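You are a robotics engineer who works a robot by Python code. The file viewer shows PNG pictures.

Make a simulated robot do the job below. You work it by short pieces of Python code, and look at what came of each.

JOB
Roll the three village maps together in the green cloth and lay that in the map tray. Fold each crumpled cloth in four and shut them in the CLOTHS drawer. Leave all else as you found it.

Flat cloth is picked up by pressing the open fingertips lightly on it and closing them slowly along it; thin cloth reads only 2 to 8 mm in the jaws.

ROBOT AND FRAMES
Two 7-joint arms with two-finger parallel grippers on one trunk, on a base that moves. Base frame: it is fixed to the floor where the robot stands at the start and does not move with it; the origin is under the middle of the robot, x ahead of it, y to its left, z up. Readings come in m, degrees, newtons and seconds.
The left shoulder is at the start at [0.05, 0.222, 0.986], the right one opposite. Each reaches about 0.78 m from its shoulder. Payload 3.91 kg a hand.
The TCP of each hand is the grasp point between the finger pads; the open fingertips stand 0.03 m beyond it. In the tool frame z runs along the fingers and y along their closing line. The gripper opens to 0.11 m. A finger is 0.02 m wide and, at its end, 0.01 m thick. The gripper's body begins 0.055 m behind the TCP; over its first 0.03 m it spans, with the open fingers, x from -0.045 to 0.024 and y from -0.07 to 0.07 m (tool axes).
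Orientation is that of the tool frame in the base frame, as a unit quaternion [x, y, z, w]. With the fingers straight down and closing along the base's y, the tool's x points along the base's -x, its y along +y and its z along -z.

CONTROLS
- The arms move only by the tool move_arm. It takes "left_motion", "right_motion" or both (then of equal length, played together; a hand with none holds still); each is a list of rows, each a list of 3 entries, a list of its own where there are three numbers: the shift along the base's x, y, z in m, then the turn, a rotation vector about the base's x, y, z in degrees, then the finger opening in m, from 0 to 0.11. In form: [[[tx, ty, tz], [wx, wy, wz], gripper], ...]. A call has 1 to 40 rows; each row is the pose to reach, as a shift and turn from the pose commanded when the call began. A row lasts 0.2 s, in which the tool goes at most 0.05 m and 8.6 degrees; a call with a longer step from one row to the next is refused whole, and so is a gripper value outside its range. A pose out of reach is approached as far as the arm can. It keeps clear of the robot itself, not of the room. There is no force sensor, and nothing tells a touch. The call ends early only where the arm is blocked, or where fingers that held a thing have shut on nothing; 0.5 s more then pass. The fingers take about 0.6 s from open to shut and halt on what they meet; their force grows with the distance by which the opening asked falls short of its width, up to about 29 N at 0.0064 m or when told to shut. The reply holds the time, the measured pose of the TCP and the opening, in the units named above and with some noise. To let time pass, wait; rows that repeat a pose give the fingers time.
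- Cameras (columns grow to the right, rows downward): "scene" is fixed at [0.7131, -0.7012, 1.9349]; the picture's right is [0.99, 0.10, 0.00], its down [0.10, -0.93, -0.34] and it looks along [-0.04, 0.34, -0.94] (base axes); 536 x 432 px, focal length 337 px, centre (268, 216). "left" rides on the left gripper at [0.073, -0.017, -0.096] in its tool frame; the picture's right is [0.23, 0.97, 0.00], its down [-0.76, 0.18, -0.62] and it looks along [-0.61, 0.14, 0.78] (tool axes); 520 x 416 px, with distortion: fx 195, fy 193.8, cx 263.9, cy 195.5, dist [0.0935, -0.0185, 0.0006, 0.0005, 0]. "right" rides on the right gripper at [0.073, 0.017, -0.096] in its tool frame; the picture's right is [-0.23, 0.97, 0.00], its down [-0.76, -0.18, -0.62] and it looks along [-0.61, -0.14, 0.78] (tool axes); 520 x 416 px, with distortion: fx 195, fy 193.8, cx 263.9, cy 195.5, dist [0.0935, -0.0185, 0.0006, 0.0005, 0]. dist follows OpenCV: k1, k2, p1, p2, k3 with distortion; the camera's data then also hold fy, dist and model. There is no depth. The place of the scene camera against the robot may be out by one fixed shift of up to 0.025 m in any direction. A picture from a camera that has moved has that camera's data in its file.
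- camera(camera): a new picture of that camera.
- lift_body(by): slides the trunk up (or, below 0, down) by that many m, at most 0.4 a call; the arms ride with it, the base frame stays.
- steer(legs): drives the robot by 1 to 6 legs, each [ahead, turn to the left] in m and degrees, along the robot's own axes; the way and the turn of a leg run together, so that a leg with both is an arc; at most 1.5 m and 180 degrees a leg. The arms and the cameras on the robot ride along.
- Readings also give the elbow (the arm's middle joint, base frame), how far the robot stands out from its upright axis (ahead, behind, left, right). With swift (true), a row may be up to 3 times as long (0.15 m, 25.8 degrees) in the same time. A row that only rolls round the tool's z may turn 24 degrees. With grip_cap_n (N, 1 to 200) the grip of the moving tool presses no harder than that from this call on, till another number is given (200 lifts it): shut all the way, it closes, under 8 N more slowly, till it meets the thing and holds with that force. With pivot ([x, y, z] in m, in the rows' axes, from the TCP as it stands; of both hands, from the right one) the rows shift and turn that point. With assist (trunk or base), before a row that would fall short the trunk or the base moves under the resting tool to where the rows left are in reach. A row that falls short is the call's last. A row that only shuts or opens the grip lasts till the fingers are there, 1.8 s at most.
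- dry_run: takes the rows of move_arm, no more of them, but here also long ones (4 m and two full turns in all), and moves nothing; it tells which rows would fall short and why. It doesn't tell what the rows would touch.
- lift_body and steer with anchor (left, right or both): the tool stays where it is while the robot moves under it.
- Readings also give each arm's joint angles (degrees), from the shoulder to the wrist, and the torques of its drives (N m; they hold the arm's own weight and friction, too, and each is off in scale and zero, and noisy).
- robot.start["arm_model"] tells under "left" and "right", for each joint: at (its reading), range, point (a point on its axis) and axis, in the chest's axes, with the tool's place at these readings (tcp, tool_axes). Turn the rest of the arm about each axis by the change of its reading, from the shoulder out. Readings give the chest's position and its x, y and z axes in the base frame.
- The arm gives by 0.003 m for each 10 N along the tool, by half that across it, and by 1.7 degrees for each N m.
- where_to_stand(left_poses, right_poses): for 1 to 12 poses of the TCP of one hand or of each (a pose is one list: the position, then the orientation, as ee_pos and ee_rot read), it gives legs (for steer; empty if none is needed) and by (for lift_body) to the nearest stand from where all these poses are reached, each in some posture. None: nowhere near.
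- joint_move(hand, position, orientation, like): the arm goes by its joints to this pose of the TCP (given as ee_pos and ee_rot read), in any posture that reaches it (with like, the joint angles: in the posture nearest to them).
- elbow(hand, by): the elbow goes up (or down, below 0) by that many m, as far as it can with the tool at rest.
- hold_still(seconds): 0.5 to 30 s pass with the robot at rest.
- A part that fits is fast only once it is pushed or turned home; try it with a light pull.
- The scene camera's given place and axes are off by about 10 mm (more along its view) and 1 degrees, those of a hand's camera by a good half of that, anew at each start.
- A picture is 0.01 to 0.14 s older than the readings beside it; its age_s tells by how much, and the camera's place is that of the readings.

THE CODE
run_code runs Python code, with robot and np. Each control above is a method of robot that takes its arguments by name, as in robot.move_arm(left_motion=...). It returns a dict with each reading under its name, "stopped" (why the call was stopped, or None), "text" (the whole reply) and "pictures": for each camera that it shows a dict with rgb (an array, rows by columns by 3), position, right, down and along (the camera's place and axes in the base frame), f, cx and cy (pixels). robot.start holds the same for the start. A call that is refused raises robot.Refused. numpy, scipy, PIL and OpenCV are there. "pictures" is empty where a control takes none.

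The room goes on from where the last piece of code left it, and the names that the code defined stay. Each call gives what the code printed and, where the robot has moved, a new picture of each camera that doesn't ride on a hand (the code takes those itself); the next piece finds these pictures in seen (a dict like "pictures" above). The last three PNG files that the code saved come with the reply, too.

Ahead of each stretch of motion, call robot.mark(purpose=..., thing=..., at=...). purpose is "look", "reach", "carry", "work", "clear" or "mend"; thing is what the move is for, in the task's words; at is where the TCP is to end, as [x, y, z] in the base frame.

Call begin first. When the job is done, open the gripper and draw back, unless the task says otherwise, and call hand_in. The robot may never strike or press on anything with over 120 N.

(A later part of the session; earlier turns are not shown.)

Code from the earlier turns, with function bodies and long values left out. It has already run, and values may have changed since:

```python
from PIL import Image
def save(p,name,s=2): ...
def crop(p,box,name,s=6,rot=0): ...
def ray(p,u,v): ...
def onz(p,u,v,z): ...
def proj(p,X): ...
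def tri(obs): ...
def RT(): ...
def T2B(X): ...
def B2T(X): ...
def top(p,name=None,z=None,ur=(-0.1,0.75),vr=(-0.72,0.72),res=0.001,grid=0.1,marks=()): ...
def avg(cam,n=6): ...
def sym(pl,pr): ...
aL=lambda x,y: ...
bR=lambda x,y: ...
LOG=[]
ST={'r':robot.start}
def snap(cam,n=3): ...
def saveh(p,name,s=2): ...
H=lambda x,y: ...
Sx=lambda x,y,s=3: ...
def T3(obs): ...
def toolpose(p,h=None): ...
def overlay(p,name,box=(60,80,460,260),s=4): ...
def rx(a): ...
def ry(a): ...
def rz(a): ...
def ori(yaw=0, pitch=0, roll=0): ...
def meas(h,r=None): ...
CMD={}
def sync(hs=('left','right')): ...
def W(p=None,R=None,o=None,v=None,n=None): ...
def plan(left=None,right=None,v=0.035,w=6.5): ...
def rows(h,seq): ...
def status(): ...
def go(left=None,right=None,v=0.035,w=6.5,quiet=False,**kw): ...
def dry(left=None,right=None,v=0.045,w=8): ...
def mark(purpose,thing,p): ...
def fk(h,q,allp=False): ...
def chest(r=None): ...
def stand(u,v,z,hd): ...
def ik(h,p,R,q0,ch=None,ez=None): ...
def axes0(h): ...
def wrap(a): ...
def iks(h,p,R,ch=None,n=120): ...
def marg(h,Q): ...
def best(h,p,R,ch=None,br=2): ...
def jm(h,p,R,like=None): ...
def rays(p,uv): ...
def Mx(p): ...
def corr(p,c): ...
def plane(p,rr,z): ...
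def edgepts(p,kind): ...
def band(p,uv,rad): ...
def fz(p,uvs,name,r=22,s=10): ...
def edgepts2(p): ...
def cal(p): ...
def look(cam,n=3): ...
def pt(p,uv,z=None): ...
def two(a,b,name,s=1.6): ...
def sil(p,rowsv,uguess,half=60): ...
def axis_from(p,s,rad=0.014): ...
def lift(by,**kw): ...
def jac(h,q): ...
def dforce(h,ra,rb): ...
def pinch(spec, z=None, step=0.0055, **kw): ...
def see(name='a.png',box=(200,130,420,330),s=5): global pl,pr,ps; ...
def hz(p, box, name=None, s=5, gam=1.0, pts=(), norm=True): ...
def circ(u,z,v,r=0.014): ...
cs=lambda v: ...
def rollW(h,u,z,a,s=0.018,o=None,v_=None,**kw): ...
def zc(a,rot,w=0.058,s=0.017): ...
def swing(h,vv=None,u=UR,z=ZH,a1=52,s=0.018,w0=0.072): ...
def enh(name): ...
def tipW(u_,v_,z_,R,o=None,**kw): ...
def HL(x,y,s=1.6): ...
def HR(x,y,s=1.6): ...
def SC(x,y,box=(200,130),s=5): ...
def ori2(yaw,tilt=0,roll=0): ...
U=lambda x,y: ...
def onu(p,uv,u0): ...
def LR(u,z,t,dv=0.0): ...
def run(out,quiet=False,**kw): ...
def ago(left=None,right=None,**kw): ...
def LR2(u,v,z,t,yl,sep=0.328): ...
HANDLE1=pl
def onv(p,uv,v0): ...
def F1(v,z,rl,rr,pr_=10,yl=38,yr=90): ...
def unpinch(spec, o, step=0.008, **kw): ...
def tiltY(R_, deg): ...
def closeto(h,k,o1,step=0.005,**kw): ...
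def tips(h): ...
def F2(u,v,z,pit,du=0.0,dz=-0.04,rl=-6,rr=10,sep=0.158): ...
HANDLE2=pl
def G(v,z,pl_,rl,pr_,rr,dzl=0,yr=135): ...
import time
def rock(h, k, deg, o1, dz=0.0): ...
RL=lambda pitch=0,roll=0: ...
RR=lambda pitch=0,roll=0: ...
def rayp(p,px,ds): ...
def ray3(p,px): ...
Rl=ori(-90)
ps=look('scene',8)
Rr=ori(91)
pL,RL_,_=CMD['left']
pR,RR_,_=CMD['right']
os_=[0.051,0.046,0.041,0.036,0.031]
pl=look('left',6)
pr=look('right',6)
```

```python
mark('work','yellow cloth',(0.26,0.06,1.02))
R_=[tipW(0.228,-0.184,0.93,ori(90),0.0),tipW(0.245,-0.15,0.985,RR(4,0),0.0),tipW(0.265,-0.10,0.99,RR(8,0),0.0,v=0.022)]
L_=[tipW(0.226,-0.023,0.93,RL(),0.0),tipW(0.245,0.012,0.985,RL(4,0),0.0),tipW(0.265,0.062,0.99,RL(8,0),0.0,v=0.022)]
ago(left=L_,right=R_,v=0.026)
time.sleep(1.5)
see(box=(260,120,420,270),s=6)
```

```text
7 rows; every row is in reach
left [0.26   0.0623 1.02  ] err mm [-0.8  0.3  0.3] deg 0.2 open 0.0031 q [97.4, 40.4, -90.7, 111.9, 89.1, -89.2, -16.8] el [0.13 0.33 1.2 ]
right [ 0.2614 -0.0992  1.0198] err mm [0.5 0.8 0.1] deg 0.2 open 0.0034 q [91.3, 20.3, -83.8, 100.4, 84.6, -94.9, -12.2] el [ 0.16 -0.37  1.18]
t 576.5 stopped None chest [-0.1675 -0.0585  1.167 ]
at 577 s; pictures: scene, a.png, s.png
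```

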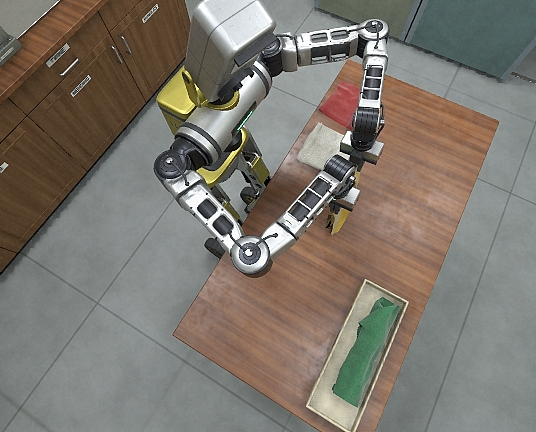

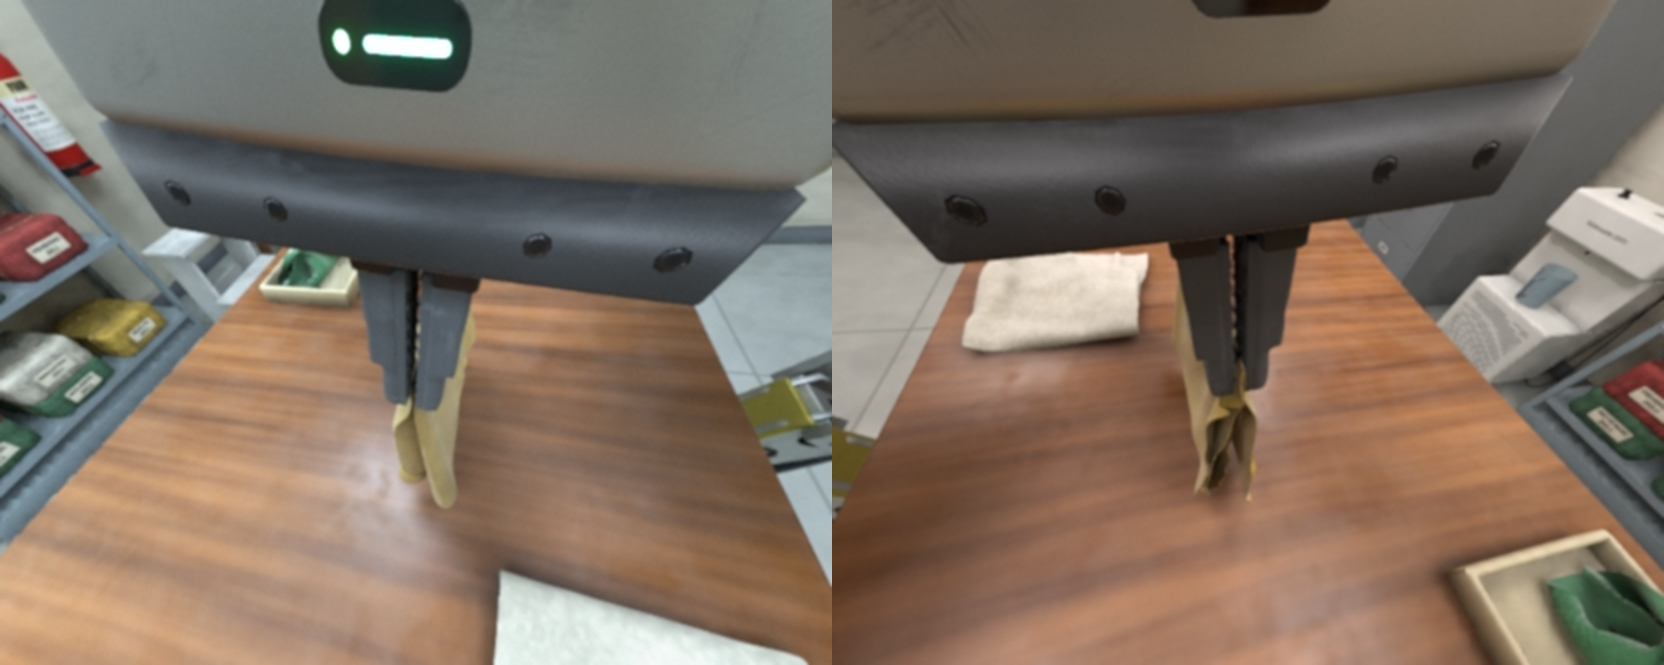

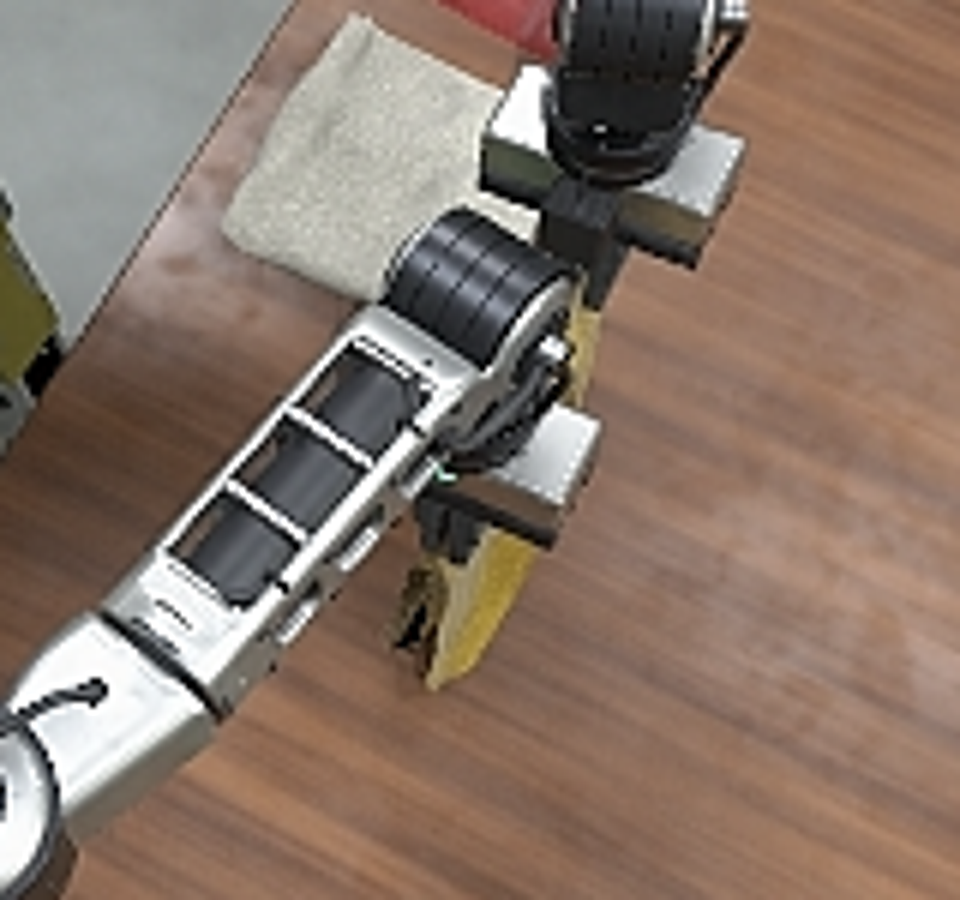

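```python
P=[(0.245,0.957,8,8),(0.19,0.943,10,5),(0.145,0.92,10,-3),(0.094,0.867,8,-8),(0.072,0.825,4,-8),(0.063,0.808,2,-6)]
R_=[tipW(u_,-0.10,z_,RR(p_,0),0.0) for u_,z_,p_,q_ in P]
L_=[tipW(u_,0.062,z_,RL(q_,0),0.0) for u_,z_,p_,q_ in P]
mark('work','yellow cloth',(0.066,0.062,0.838))
ago(left=L_,right=R_,v=0.026)
see(box=(240,100,410,250),s=6)
```

```text
7 rows; every row is in reach
left [0.0652 0.0617 0.8384] err mm [-0.9 -0.3  0.6] deg 0.2 open 0.0031 q [74.1, 41.9, -109.6, 135.3, 65.5, -77.2, 9.2] el [0.12 0.34 1.1 ]
right [ 0.0621 -0.0992  0.8381] err mm [0.1 0.8 0.1] deg 0.2 open 0.0034 q [69.6, 19.9, -105.6, 128.5, 58.9, -86.1, 21.0] el [ 0.14 -0.37  1.06]
t 580.1 stopped None chest [-0.1675 -0.0584  1.1662]
at 580 s; pictures: scene, a.png, s.png
```

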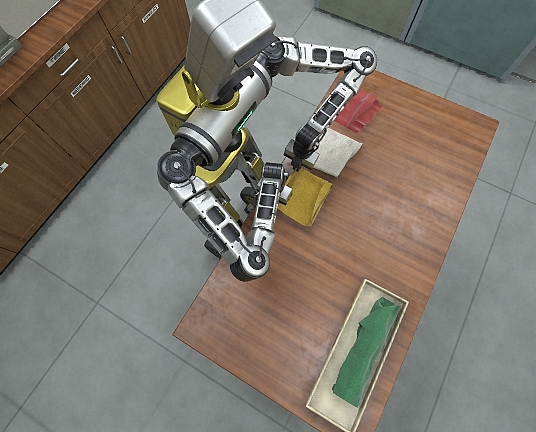

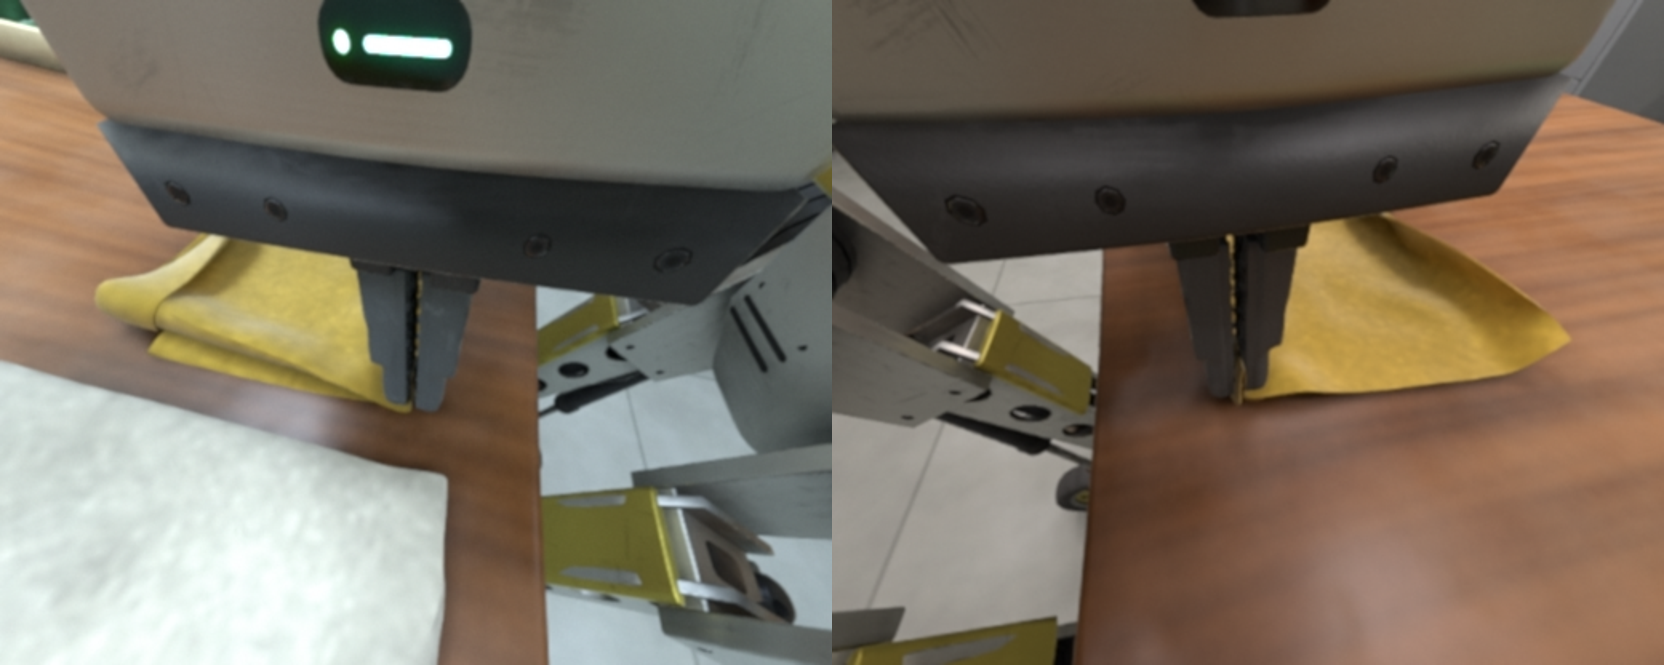

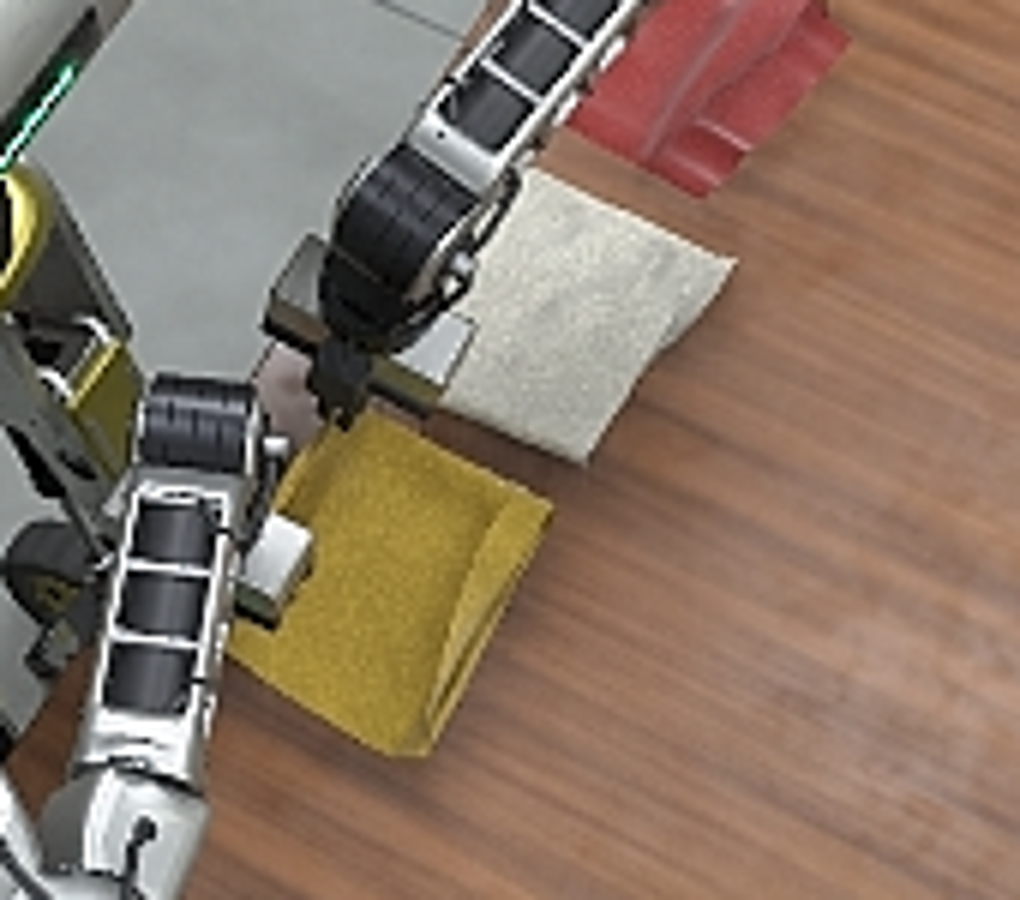

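```python
mark('clear','yellow cloth',(0.06,0.062,0.89))
R_=[tipW(0.059,-0.10,0.806,RR(2,0),0.014,n=2),tipW(0.05,-0.10,0.806,RR(2,0),0.034,n=2),W(n=1),tipW(0.05,-0.102,0.86,RR(-2,0),0.04,v=0.02)]
L_=[tipW(0.059,0.062,0.807,RL(-6,0),0.014,n=2),tipW(0.05,0.062,0.808,RL(-8,0),0.034,n=2),W(n=1),tipW(0.05,0.062,0.86,RL(-14,0),0.04,v=0.02)]
ago(left=L_,right=R_)
see(box=(240,70,410,240),s=6)
```

```text
8 rows; every row is in reach
left [0.0558 0.062  0.89  ] err mm [-1.5  0.   0.9] deg 0.2 open 0.0403 q [79.3, 43.7, -102.5, 136.9, 84.1, -80.7, 5.1] el [0.12 0.35 1.12]
right [ 0.051  -0.1021  0.8901] err mm [-0.1 -0.1  0.1] deg 0.3 open 0.0401 q [73.5, 20.6, -97.7, 133.2, 71.2, -90.4, 22.0] el [ 0.15 -0.38  1.08]
t 582.3 stopped None chest [-0.1676 -0.0585  1.166 ]
at 582 s; pictures: scene, a.png, s.png
```

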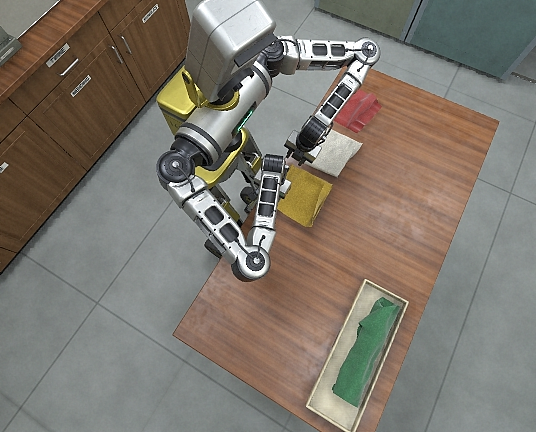

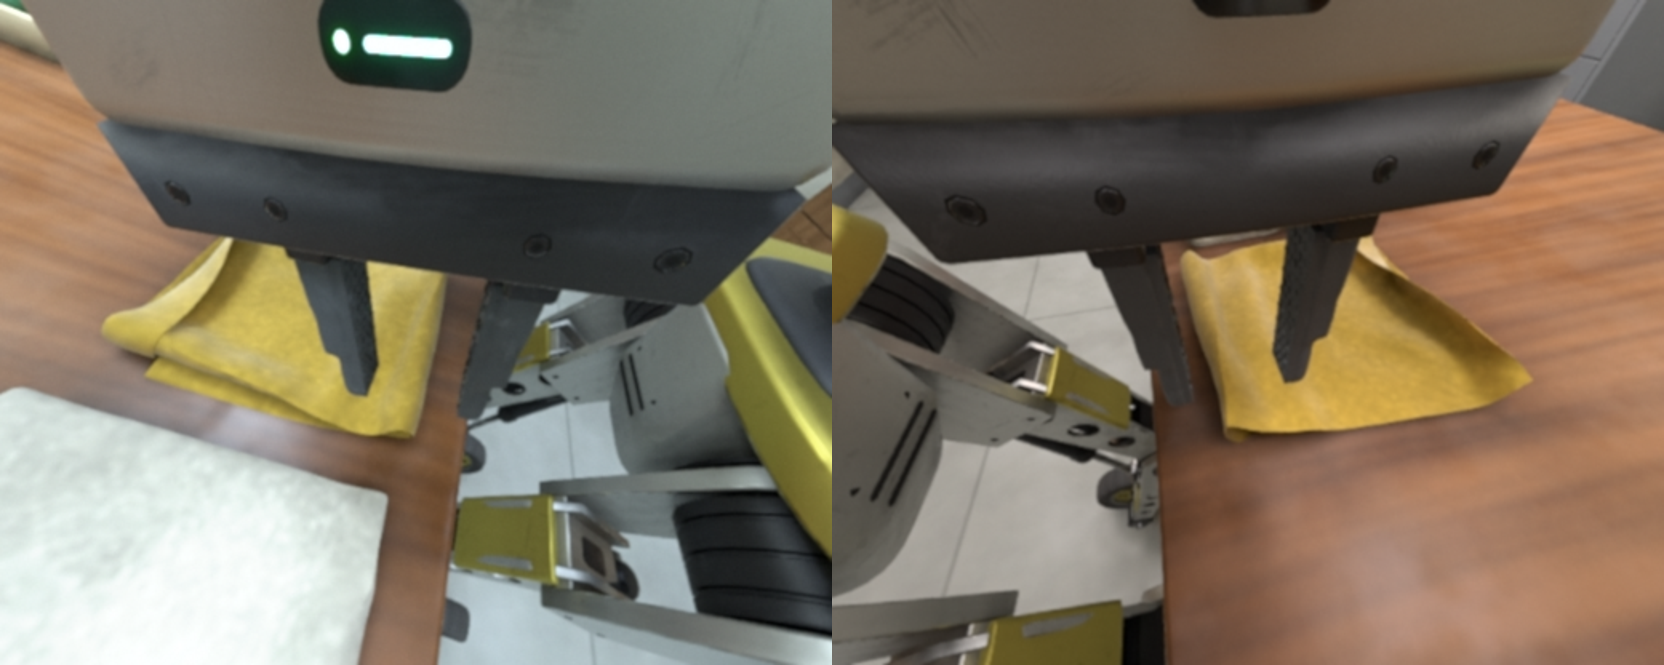

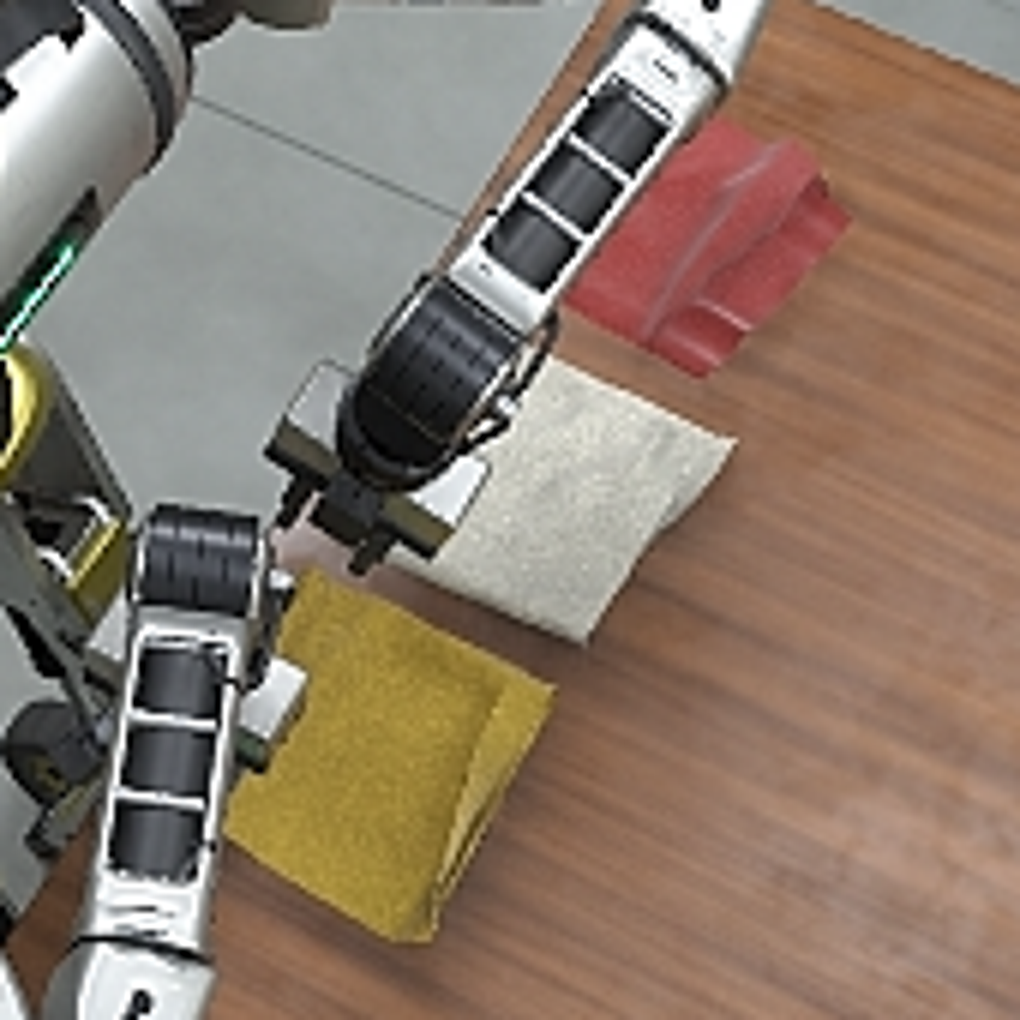

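```python
import time
print(list(ST['r'].keys()))
print(ST['r']['text'])
see(box=(130,90,450,400),s=3)
two(HANDLE1,HANDLE2,'h.png')
```

```text
['stopped', 'text', 'time_s', 'left_ee_pos', 'left_ee_rot', 'left_opening', 'left_joint angles', 'left_joint torques', 'left_elbow', 'right_ee_pos', 'right_ee_rot', 'right_opening', 'right_joint angles', 'right_joint torques', 'right_elbow', "left joints allow a turn about the tool's z of", "right joints allow a turn about the tool's z of", 'trunk travel left (down, up)', 'robot x, y, heading', 'stands out', 'chest position', 'chest axes', 'pictures']
time_s: 582.3
left_ee_pos: [0.7058, -0.0718, 0.89]
left_ee_rot: [0.825, 0.552, -0.068, -0.101]
left_opening: 0.0403
left_joint angles: [79.3, 43.7, -102.5, 136.9, 84.1, -80.7, 5.1]
left_joint torques: [7.43, 0.11, 1.9, 1.3, 0.39, 0.05, 0.05]
left_elbow: [0.873, 0.168, 1.119]
right_ee_pos: [0.6383, -0.2215, 0.8901]
right_ee_rot: [-0.554, 0.832, 0.012, -0.009]
right_opening: 0.0401
right_joint angles: [73.5, 20.6, -97.7, 133.2, 71.2, -90.4, 22.0]
right_joint torques: [8.11, -1.07, 4.73, 1.71, 0.02, 0.0, -0.03]
right_elbow: [0.621, -0.511, 1.083]
left joints allow a turn about the tool's z of: [170.0, -170.0]
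right joints allow a turn about the tool's z of: [160.0, -200.0]
trunk travel left (down, up): [-0.409, 0.074]
robot x, y, heading: [0.4537, -0.0969, -24.3]
stands out: [0.39, 0.29, 0.48, 0.37]
chest position: [0.4533, -0.0973, 1.166]
chest axes: [[0.9118, -0.4106, 0.0], [0.4106, 0.9118, 0.0001], [-0.0001, -0.0001, 1.0]]
at 582 s; pictures: a.png, s.png, h.png
```

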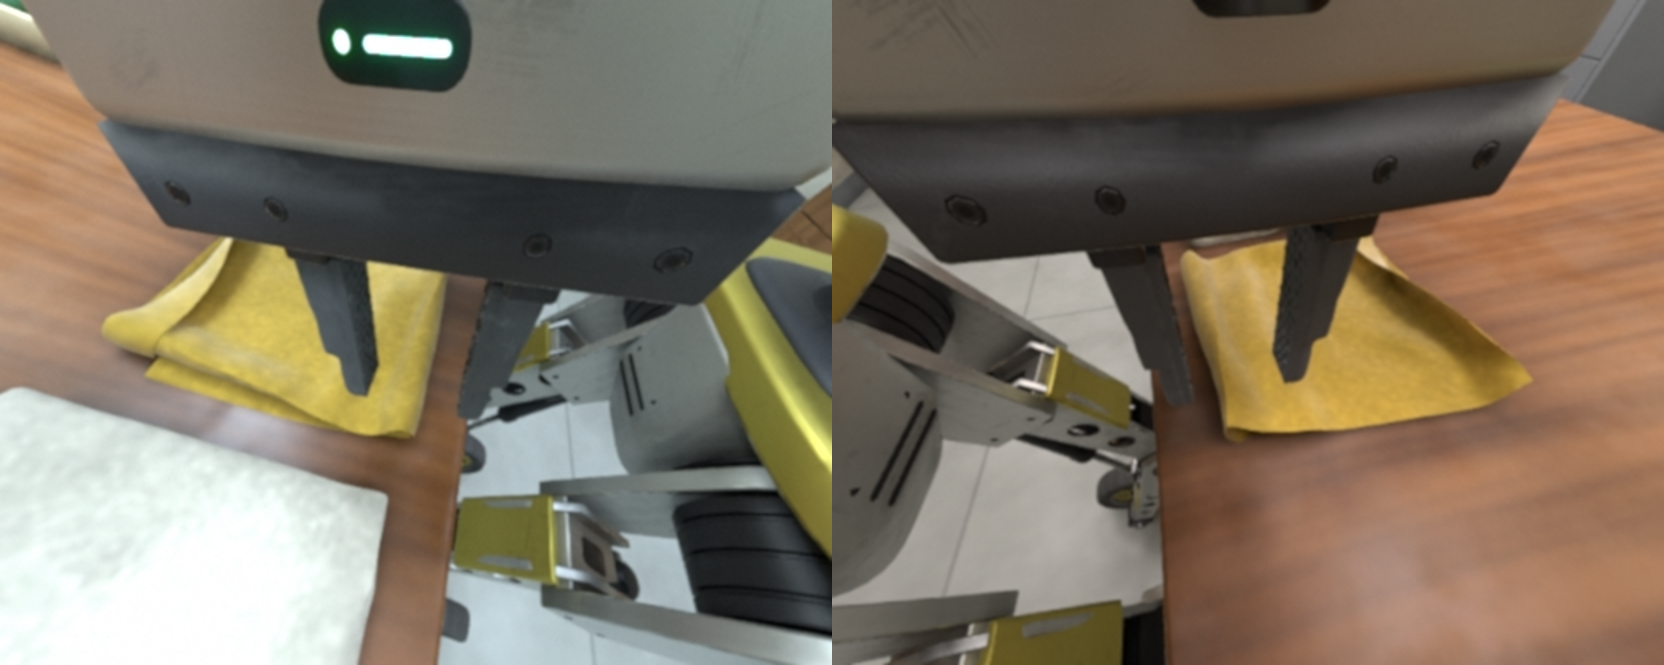

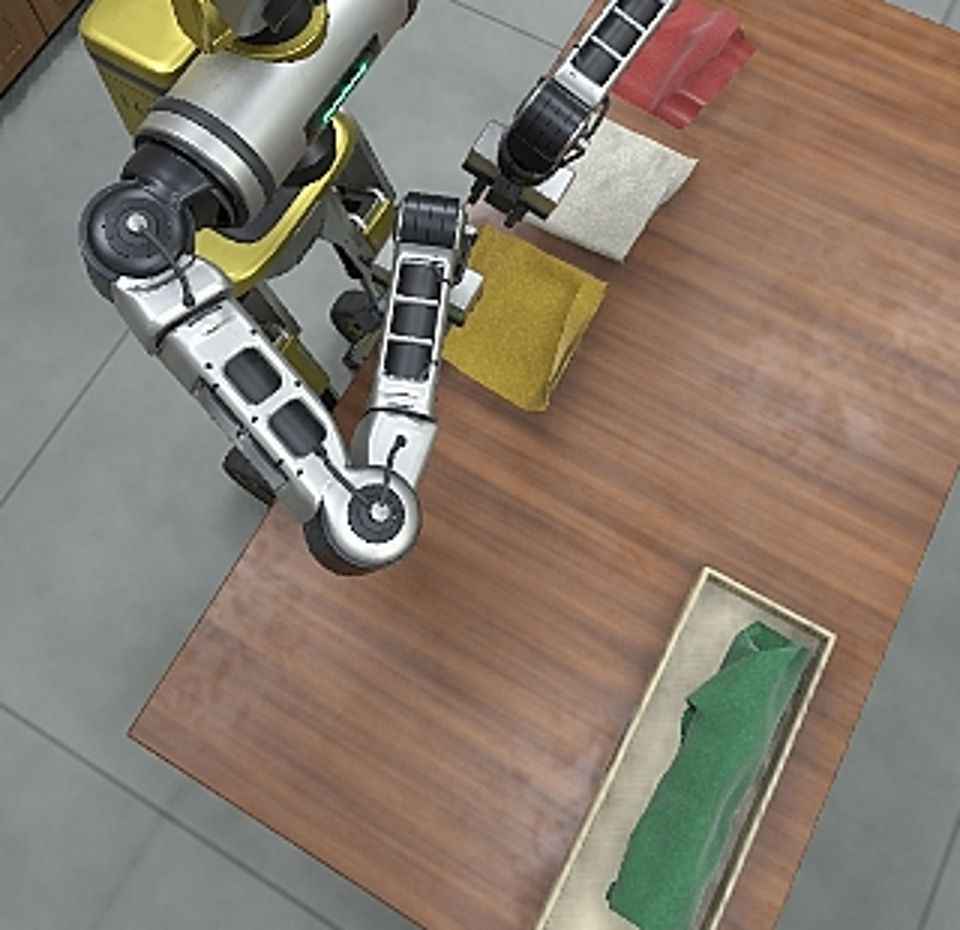

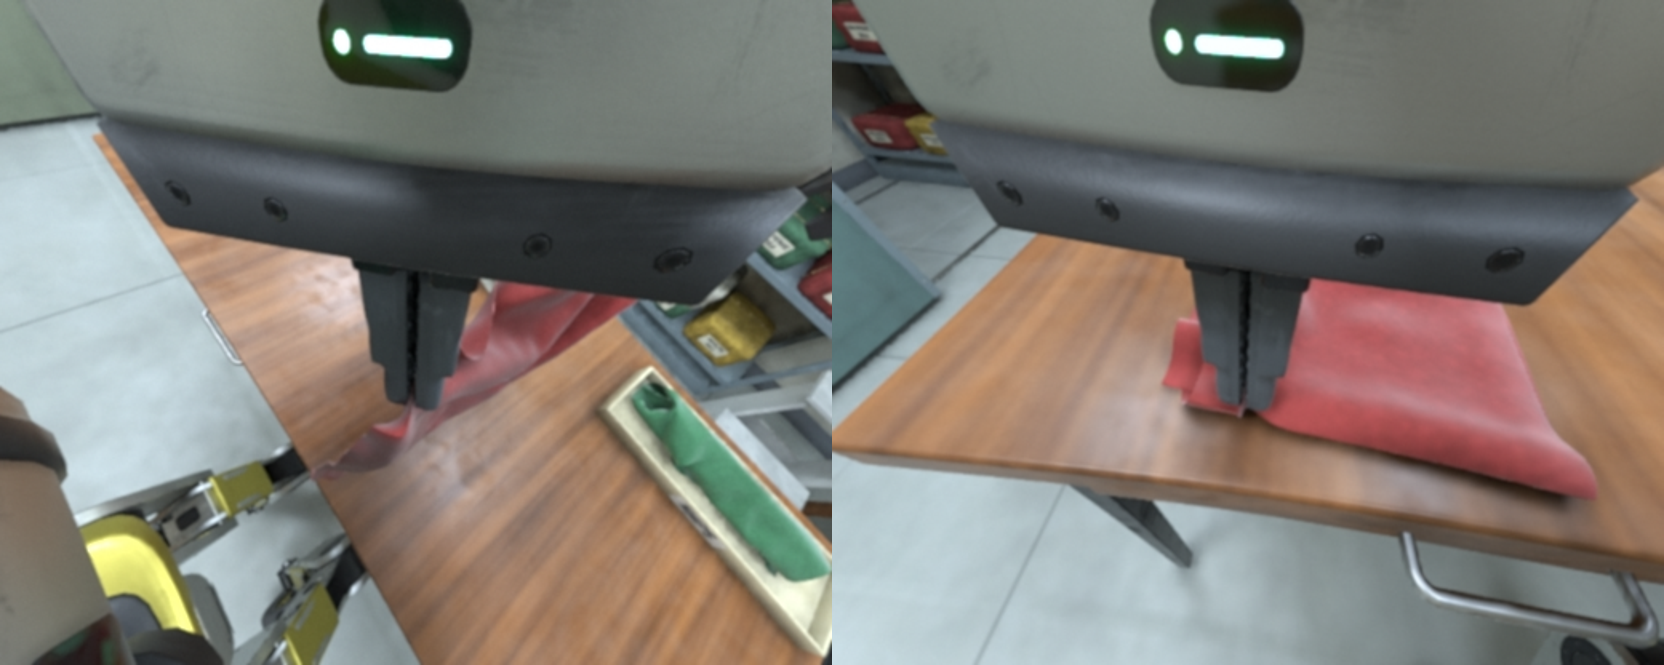

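```python
print(len(LOG))
H=np.array([-0.035,0.295,0.70])
c=[]
for i,p in enumerate(LOG):
    if p['cam']=='scene': continue
    q=cal(p); o=B2T(q['position']); X=T2B(H)-q['position']; dep=X@q['along']
    if dep<0.05: continue
    if np.hypot(X@q['right'],X@q['down'])>1.6*dep: continue
    uv=proj(q,T2B([H]))[0]; uv=np.array([519,415])-uv
    # line of sight clears the table edge?
    t=(o[2]-0.796)/(o[2]-H[2]); e=o+(H-o)*t
    if 0<uv[0]<519 and 150<uv[1]<415 and (e[0]<0 or o[2]<0.8): c.append(i); print(i,p['cam'],o.round(3),uv.round(),p['r']['time_s'])
top(ps,'t.png',ur=(-0.05,0.35),vr=(-0.2,0.65),res=0.0006,grid=0.05);
```

```text
498
0 left [-0.454  0.256  1.088] [335. 205.] 0.0
76 left [0.021 0.011 0.966] [ 68. 257.] 75.3
80 left [0.012 0.074 0.966] [ 42. 244.] 79.5
83 left [0.012 0.074 0.966] [ 42. 244.] 83.6
86 left [0.012 0.074 0.966] [ 42. 244.] 85.3
90 left [0.012 0.074 0.966] [ 42. 244.] 87.3
178 right [ 0.093 -0.268  1.197] [ 67. 336.] 183.7
180 right [ 0.093 -0.267  1.197] [ 67. 336.] 183.7
208 left [0.055 0.044 1.026] [ 66. 310.] 223.3
209 right [ 0.064 -0.301  1.018] [ 40. 184.] 223.3
216 left [ 0.014 -0.008  1.282] [128. 216.] 245.4
223 left [ 0.011 -0.168  0.943] [109. 156.] 253.0
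226 left [ 0.003 -0.153  0.966] [121. 168.] 256.0
294 right [ 0.125 -0.07   1.258] [199. 324.] 360.5
297 right [ 0.125 -0.07   1.258] [199. 324.] 360.5
338 right [ 0.082 -0.032  1.22 ] [203. 412.] 402.8
341 right [ 0.082 -0.032  1.22 ] [203. 411.] 402.8
344 right [ 0.079 -0.267  1.084] [179. 173.] 409.2
347 right [ 0.079 -0.267  1.084] [179. 173.] 409.2
367 left [0.043 0.352 0.932] [353. 337.] 435.7
368 right [0.04  0.014 0.911] [173. 215.] 435.7
370 left [0.044 0.357 0.975] [309. 332.] 437.8
371 right [0.03  0.01  0.953] [191. 229.] 437.8
443 left [ 0.009 -0.074  1.217] [ 23. 266.] 523.3
446 left [0.04  0.011 1.119] [125. 297.] 525.5
493 right [ 0.036 -0.18   0.98 ] [185. 150.] 582.3
496 right [ 0.036 -0.18   0.98 ] [185. 150.] 582.3
at 582 s; pictures: t.png
```

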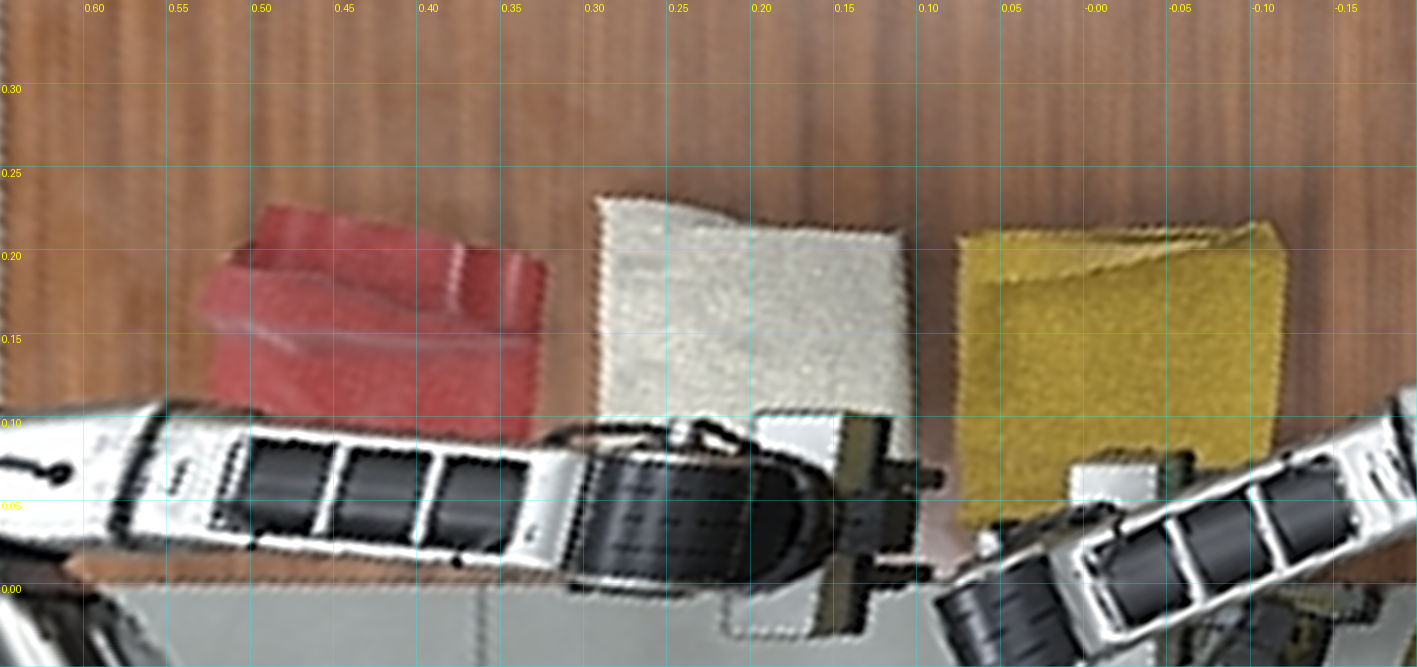

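```python
L0=cal(LOG[0]); hz(L0,(230,150,470,300),'a.png',s=6)
A=cal(LOG[367]); B=cal(LOG[370])
Image.fromarray(np.hstack([hz(A,(250,250,450,415),s=4),hz(B,(220,250,420,415),s=4)])).save('b.png')
print(B2T(HANDLE2['position']),B2T(HANDLE1['position']))
Image.fromarray(np.hstack([hz(HANDLE2,(330,300,520,415),s=5),hz(HANDLE1,(80,150,200,265),s=5)])).save('c.png')
```

```text
[-0.0364  0.4637  0.9363] [ 0.0139 -0.008   1.2821]
at 582 s; pictures: a.png, b.png, c.png
```

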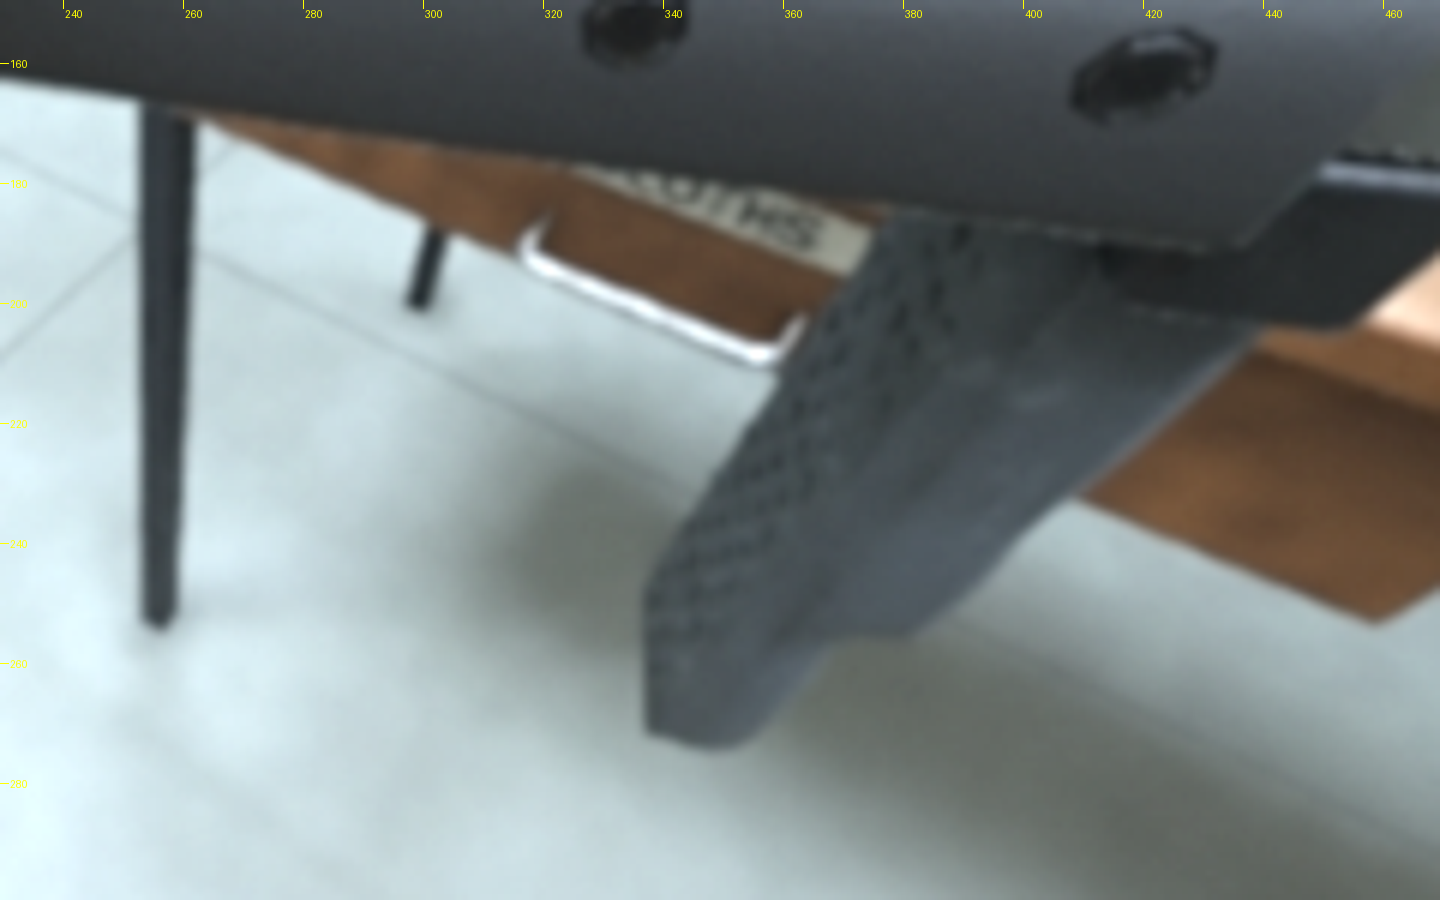

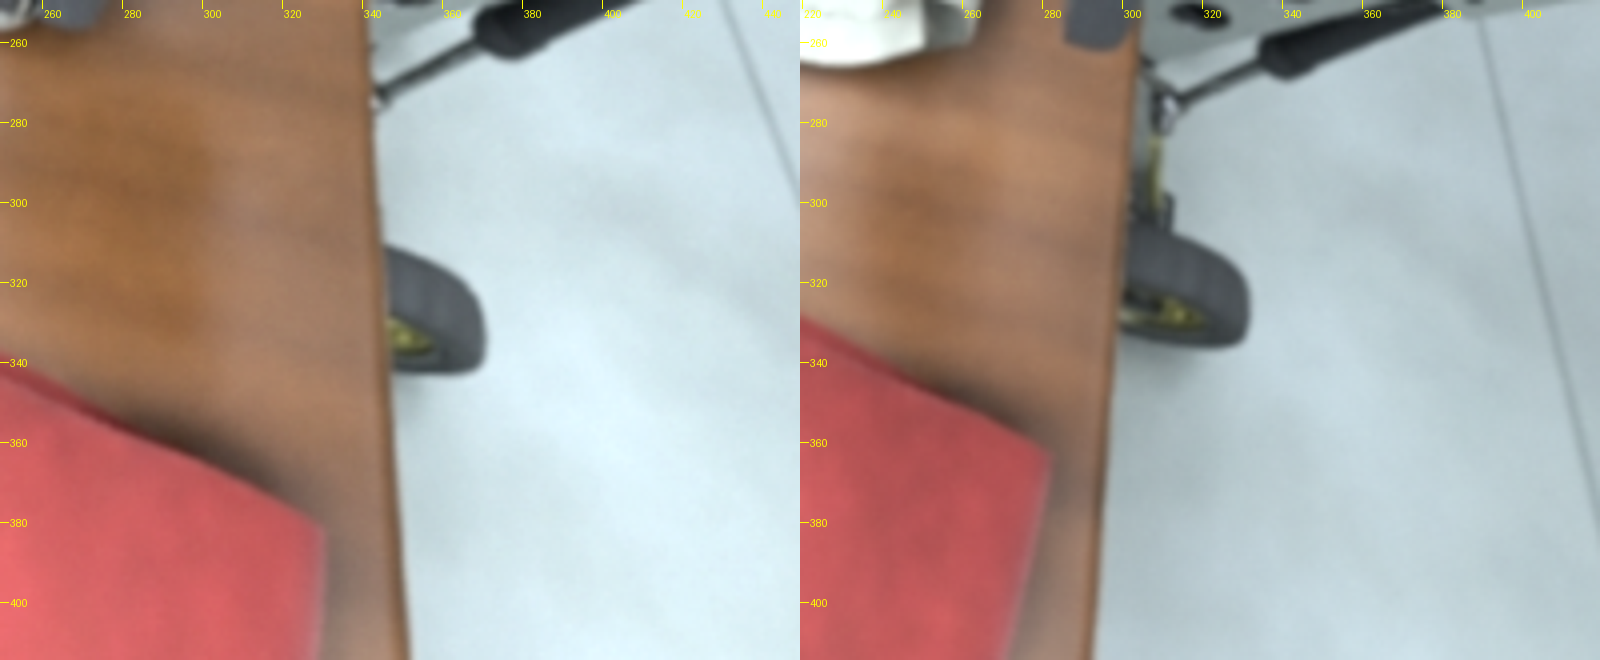

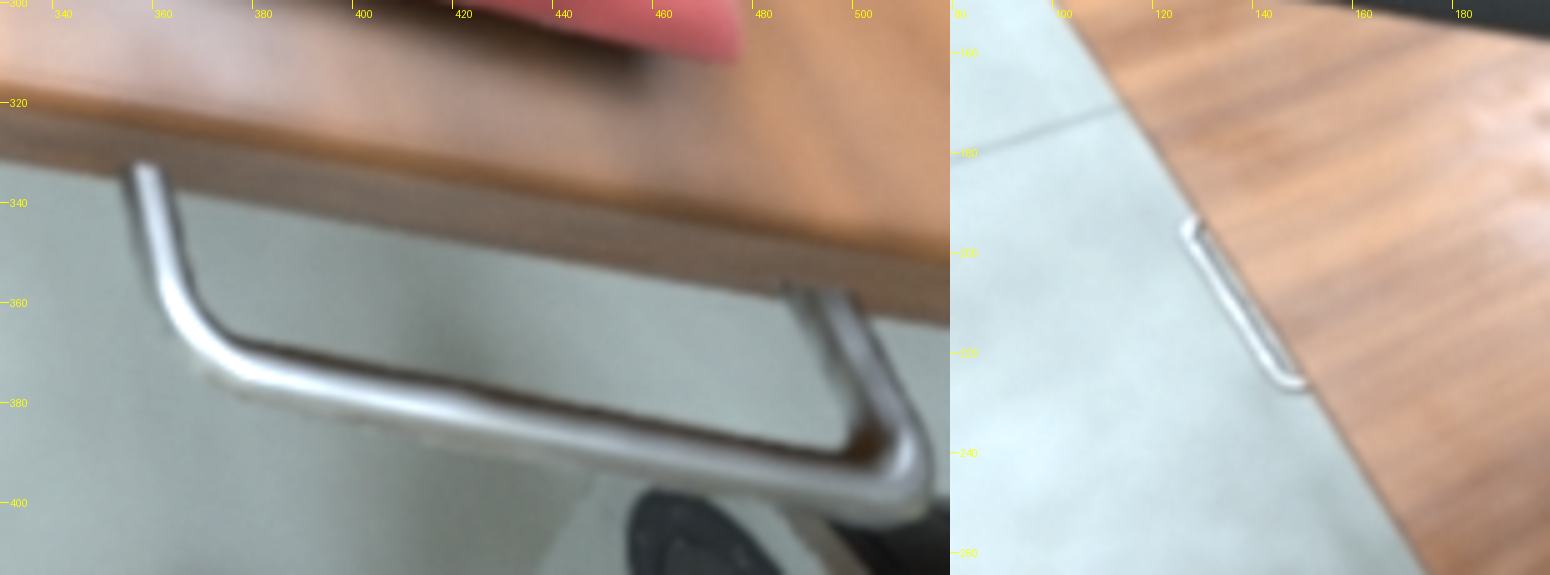

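```python
Lb=T3([(L0,*U(317.5,192.5)),(HANDLE2,*U(367.5,367)),(HANDLE1,*U(127,196))]); print('left bend',Lb)
Rb=T3([(L0,*U(356,209)),(HANDLE2,*U(509,396)),(HANDLE1,*U(147,226))]); print('right bend',Rb)
for uv in [(400,377.5),(440,384.5),(480,391.5)]: print('bar',pt(HANDLE2,U(*uv),Lb[0][2]))
for uv in [(330,197.5),(345,204.5)]: print('bar',onu(L0,U(*uv),Lb[0][0]-0.003))
for u0 in (0,0.01,0.02,0.03):
    print(u0,'corner',onu(L0,U(459,253.5),u0),'low edge',onu(L0,U(300,186.5),u0),onu(L0,U(410,232.5),u0),'posts',onu(L0,U(320.5,186),u0),onu(L0,U(363,202.5),u0),'label',onu(L0,U(369,195),u0))
hz(L0,(380,150,520,300),'a.png',s=7)
```

```text
left bend (array([-0.0092,  0.3559,  0.6928]), [0.0016, 0.0018, 0.0018])
right bend (array([-0.0099,  0.2455,  0.695 ]), [0.0006, 0.0004, 0.0005])
bar [-0.0116  0.3305  0.6928]
bar [-0.0109  0.2974  0.6928]
bar [-0.0105  0.2657  0.6928]
bar [-0.0122  0.3173  0.6984]
bar [-0.0122  0.2748  0.6964]
0 corner [0.     0.0253 0.6815] low edge [0.     0.413  0.6809] [0.     0.1186 0.6832] posts [0.     0.355  0.7126] [0.     0.2402 0.715 ] label [0.     0.2381 0.7428]
0.01 corner [0.01   0.0202 0.6725] low edge [0.01   0.4164 0.6719] [0.01   0.1155 0.6743] posts [0.01   0.3572 0.7043] [0.01   0.2398 0.7067] label [0.01   0.2377 0.7352]
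0.02 corner [0.02   0.0151 0.6636] low edge [0.02   0.4199 0.6629] [0.02   0.1125 0.6654] posts [0.02   0.3594 0.6961] [0.02   0.2395 0.6985] label [0.02   0.2373 0.7276]
0.03 corner [0.03   0.01   0.6546] low edge [0.03   0.4234 0.654 ] [0.03   0.1095 0.6565] posts [0.03   0.3616 0.6878] [0.03   0.2391 0.6903] label [0.03   0.2369 0.72  ]
at 582 s; pictures: a.png
```

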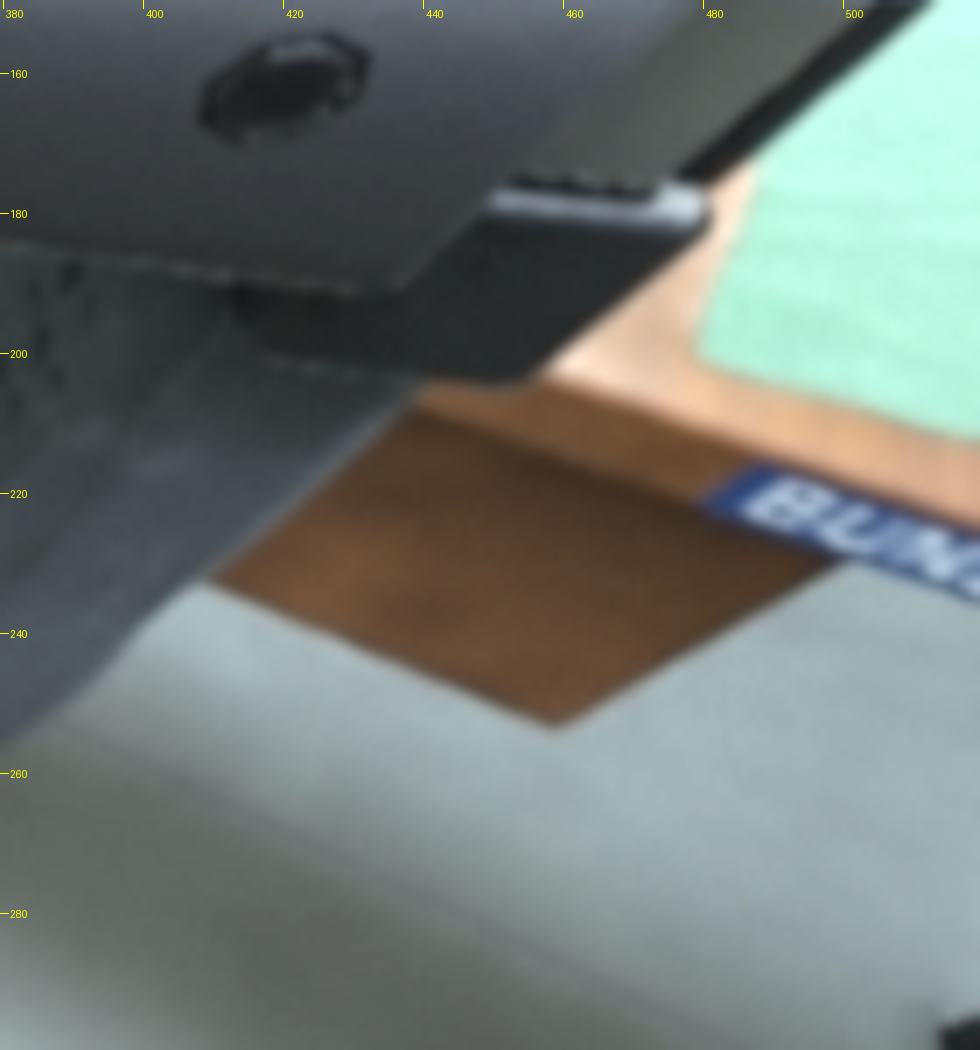

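```python
HB=np.array([-0.012,0.30,0.695])
pl=look('left',6);pr=look('right',6)
hz(pl,(50,135,290,285),'a.png',s=6)
hz(pr,(200,135,450,290),'b.png',s=6)
crop(ps,(270,155,345,235),'c.png',14)
```

```text
at 582 s; pictures: a.png, b.png, c.png
```

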